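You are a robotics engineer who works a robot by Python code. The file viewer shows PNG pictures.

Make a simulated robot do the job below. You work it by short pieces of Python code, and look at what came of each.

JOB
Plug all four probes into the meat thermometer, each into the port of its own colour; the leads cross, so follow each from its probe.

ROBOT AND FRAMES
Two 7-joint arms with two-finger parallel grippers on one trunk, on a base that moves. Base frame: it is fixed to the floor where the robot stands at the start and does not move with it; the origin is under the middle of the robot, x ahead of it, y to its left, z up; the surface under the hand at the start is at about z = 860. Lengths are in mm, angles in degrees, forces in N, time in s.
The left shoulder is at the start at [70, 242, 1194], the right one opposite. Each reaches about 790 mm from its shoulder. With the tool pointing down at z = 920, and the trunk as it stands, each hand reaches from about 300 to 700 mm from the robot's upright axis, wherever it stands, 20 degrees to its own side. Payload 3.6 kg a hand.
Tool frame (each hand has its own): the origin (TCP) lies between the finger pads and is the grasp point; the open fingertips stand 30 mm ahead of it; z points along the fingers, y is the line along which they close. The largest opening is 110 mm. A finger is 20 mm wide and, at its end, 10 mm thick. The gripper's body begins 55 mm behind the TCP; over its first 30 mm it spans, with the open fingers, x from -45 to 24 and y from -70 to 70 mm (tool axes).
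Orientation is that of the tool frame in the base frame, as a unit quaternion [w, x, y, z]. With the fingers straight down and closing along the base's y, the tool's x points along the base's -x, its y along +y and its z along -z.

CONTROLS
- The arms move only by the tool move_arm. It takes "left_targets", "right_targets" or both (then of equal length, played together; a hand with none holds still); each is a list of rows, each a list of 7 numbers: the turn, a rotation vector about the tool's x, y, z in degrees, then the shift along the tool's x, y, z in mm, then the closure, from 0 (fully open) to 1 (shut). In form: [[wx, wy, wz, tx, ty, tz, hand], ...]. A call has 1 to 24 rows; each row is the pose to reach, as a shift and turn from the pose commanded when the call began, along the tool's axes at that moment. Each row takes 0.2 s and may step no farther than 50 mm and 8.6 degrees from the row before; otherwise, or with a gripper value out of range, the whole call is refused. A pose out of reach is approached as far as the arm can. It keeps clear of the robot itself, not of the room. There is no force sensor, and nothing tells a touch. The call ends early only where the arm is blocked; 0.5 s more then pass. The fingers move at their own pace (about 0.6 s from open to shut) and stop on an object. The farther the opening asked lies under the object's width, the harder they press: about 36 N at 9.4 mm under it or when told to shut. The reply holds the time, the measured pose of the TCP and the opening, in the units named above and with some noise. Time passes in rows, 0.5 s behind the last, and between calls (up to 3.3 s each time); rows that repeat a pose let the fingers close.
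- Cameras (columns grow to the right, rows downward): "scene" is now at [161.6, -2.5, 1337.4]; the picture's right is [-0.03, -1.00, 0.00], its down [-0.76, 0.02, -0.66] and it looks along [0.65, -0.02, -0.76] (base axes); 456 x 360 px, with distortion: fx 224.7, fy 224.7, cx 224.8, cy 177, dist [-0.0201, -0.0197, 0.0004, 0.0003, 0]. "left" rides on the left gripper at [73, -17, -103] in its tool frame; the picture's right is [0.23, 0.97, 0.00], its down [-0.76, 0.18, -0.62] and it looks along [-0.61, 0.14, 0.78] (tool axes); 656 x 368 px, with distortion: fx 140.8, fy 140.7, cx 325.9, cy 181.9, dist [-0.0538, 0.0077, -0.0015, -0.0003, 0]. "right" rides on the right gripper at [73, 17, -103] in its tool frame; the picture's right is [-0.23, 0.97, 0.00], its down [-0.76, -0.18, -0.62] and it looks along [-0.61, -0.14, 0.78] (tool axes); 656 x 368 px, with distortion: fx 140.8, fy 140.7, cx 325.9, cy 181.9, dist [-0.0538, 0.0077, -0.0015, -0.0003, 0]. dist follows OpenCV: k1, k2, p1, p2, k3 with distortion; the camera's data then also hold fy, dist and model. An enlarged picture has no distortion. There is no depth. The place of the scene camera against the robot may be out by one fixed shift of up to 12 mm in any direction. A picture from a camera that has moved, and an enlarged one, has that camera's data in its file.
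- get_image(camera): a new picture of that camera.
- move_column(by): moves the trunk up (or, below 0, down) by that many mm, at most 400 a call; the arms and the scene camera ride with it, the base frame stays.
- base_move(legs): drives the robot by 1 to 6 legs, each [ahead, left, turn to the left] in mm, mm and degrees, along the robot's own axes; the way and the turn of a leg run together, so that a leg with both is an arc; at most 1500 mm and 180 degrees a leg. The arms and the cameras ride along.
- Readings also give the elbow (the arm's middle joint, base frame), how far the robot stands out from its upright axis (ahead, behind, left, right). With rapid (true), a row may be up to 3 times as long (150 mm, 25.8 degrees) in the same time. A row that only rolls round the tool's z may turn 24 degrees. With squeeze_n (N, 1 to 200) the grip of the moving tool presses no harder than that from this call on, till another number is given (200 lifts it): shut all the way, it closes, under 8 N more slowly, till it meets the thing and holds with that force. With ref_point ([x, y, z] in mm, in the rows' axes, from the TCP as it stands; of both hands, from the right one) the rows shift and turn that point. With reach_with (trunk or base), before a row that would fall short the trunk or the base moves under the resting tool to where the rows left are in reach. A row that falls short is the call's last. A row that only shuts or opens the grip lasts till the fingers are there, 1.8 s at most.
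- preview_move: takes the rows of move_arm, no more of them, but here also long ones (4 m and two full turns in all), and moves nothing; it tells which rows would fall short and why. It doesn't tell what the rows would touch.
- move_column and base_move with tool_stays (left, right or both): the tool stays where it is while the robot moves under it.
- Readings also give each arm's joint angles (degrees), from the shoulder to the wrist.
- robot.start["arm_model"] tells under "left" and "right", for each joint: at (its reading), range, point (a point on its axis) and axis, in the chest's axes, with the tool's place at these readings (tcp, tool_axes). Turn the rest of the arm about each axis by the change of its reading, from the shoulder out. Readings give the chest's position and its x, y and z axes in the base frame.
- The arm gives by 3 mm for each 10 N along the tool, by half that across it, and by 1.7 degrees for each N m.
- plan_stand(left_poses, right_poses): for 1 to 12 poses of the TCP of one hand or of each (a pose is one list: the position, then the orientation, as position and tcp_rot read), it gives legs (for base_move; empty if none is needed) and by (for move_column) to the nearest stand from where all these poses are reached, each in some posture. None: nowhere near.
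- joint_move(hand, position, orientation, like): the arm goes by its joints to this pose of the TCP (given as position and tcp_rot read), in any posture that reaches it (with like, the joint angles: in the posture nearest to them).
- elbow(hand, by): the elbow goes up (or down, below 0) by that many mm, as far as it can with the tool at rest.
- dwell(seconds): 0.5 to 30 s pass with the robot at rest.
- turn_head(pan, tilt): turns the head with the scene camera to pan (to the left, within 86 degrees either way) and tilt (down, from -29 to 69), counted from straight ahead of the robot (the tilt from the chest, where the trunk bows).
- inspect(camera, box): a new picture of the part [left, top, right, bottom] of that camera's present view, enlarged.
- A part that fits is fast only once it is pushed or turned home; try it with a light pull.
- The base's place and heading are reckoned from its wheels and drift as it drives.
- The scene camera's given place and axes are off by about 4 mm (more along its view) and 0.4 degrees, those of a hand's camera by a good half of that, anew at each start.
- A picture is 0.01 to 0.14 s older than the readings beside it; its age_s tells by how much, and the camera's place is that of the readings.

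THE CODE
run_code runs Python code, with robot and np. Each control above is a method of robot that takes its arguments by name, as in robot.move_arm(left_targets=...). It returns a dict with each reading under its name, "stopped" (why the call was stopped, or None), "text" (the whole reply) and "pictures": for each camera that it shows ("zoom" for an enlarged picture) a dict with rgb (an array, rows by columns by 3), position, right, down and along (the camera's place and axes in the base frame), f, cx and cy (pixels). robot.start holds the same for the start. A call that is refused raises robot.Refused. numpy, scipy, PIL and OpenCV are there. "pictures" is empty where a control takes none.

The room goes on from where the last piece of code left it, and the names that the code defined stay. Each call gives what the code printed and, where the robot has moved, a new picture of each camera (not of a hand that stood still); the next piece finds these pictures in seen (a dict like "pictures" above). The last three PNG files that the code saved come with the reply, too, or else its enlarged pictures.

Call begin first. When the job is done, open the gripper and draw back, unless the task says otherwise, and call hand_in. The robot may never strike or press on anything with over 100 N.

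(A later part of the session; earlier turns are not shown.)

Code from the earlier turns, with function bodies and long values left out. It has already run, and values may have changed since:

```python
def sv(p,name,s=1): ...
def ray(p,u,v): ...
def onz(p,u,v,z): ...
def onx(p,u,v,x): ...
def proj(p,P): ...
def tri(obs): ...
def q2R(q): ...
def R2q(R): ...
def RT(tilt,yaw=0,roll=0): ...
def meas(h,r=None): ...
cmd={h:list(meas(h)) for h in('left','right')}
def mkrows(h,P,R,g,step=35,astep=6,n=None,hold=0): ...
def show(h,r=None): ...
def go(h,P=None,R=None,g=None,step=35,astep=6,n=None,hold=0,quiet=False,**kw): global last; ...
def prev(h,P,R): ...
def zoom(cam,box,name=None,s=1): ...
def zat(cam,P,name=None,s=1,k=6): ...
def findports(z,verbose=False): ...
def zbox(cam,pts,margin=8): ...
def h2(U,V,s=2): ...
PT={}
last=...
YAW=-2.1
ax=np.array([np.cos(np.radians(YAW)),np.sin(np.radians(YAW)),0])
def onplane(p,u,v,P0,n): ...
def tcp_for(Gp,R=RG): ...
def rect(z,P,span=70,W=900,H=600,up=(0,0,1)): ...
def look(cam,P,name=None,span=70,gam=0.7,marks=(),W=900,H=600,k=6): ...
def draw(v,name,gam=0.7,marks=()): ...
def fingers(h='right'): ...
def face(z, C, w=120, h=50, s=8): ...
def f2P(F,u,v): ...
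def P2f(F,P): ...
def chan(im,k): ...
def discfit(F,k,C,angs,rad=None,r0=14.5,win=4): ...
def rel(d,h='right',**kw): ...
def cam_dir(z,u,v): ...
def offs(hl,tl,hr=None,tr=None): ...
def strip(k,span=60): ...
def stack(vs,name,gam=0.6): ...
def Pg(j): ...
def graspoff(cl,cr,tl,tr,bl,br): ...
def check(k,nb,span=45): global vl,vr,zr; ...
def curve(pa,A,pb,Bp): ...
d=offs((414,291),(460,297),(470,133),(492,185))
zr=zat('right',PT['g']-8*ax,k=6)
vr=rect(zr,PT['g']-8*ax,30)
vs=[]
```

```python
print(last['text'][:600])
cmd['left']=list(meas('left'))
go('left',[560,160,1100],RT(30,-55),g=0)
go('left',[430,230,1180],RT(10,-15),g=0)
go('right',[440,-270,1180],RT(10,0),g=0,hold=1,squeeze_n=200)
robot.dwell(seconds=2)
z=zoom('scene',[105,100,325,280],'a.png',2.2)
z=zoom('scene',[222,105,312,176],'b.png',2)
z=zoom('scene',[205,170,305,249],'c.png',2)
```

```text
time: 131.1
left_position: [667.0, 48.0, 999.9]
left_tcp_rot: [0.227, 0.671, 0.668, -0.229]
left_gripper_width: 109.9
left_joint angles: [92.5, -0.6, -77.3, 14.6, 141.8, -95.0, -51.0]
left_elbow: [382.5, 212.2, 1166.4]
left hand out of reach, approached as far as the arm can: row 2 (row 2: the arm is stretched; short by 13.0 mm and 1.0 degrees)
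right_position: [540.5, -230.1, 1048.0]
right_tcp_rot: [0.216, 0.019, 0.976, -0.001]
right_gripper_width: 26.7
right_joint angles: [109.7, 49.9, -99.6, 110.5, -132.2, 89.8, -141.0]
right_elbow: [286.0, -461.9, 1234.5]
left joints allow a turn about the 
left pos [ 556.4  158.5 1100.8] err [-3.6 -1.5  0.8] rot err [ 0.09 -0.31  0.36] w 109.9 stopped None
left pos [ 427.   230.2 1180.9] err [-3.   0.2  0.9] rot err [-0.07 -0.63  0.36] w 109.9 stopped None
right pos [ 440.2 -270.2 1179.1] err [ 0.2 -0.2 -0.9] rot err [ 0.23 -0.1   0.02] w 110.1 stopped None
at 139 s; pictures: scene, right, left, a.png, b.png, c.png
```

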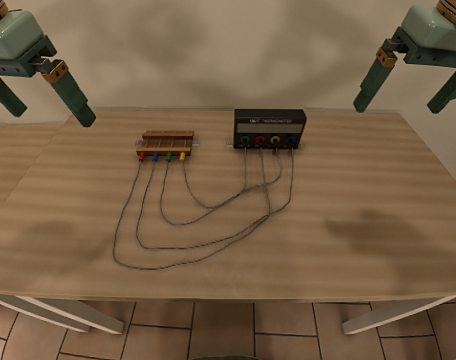

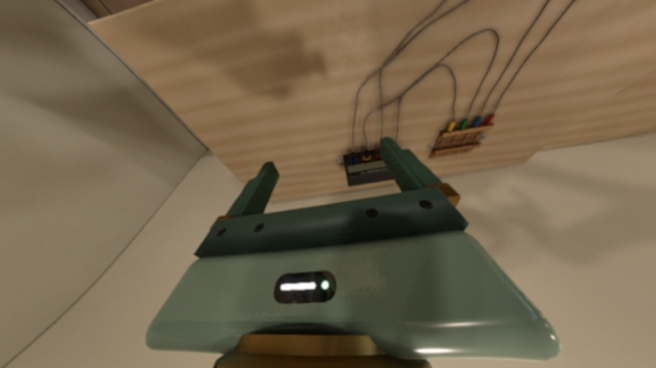

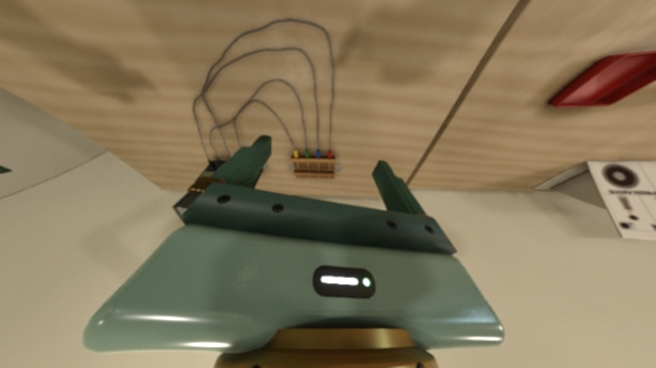

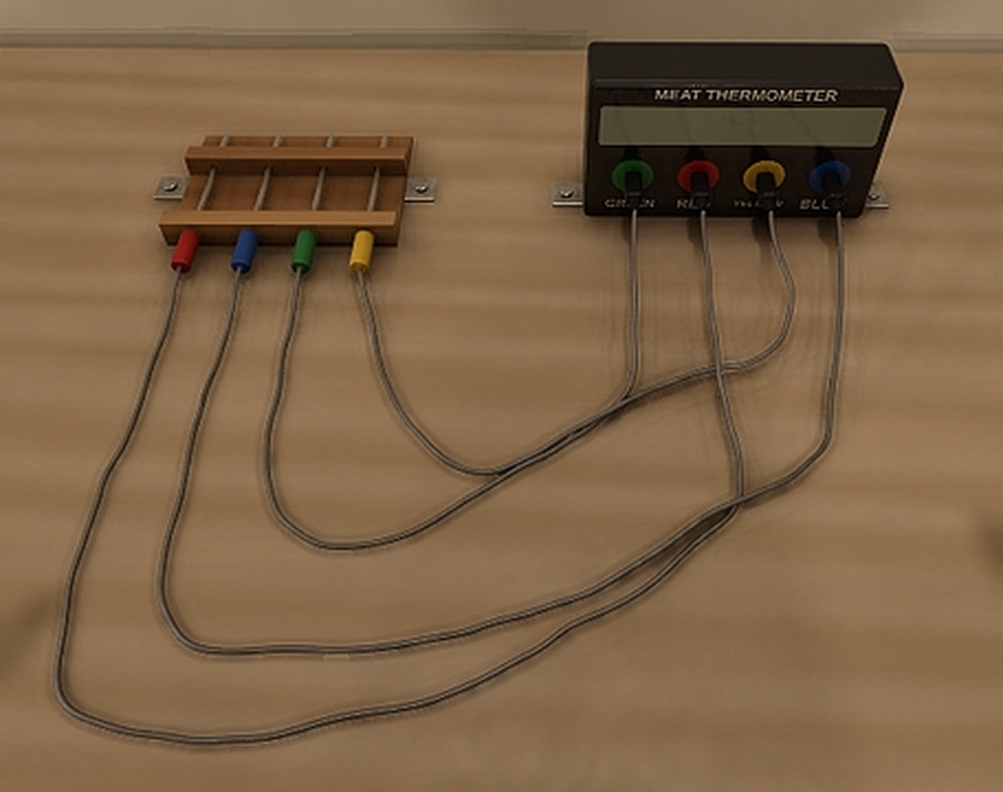

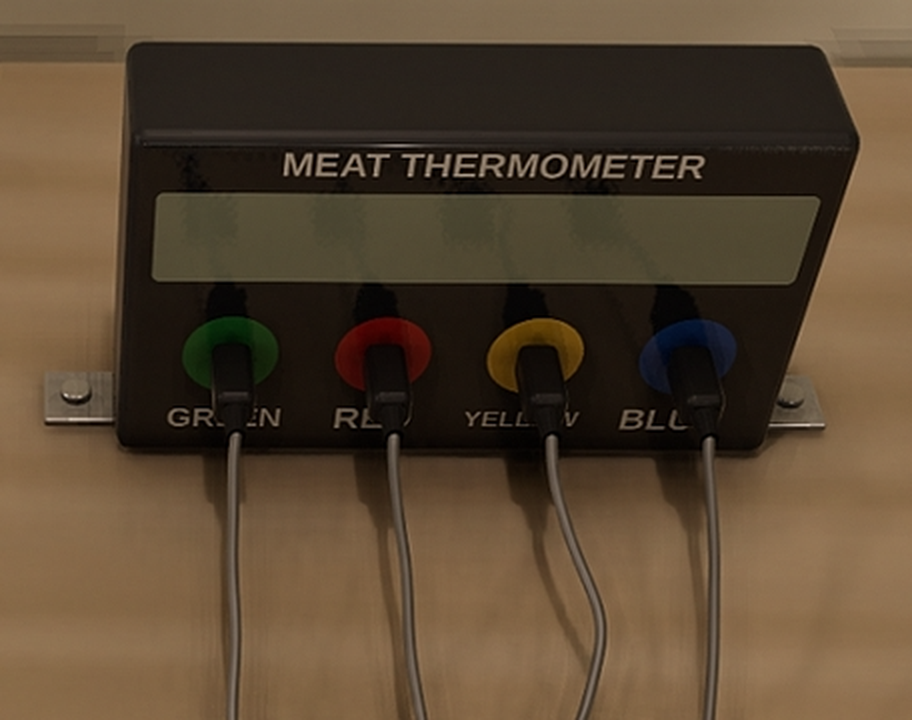

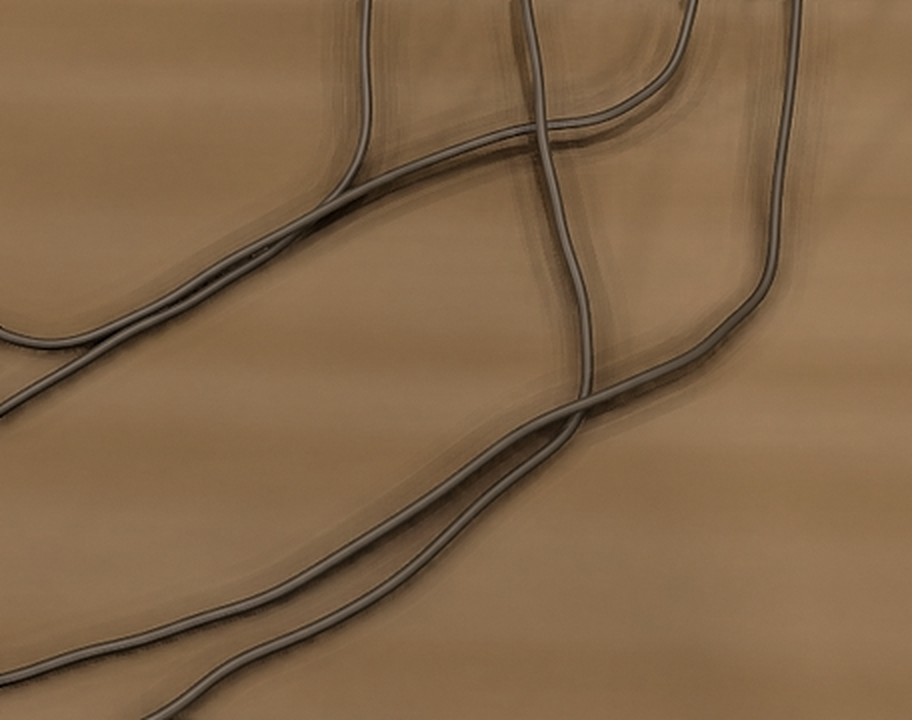

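Request:
hand_in()

```text
Handed in.
```

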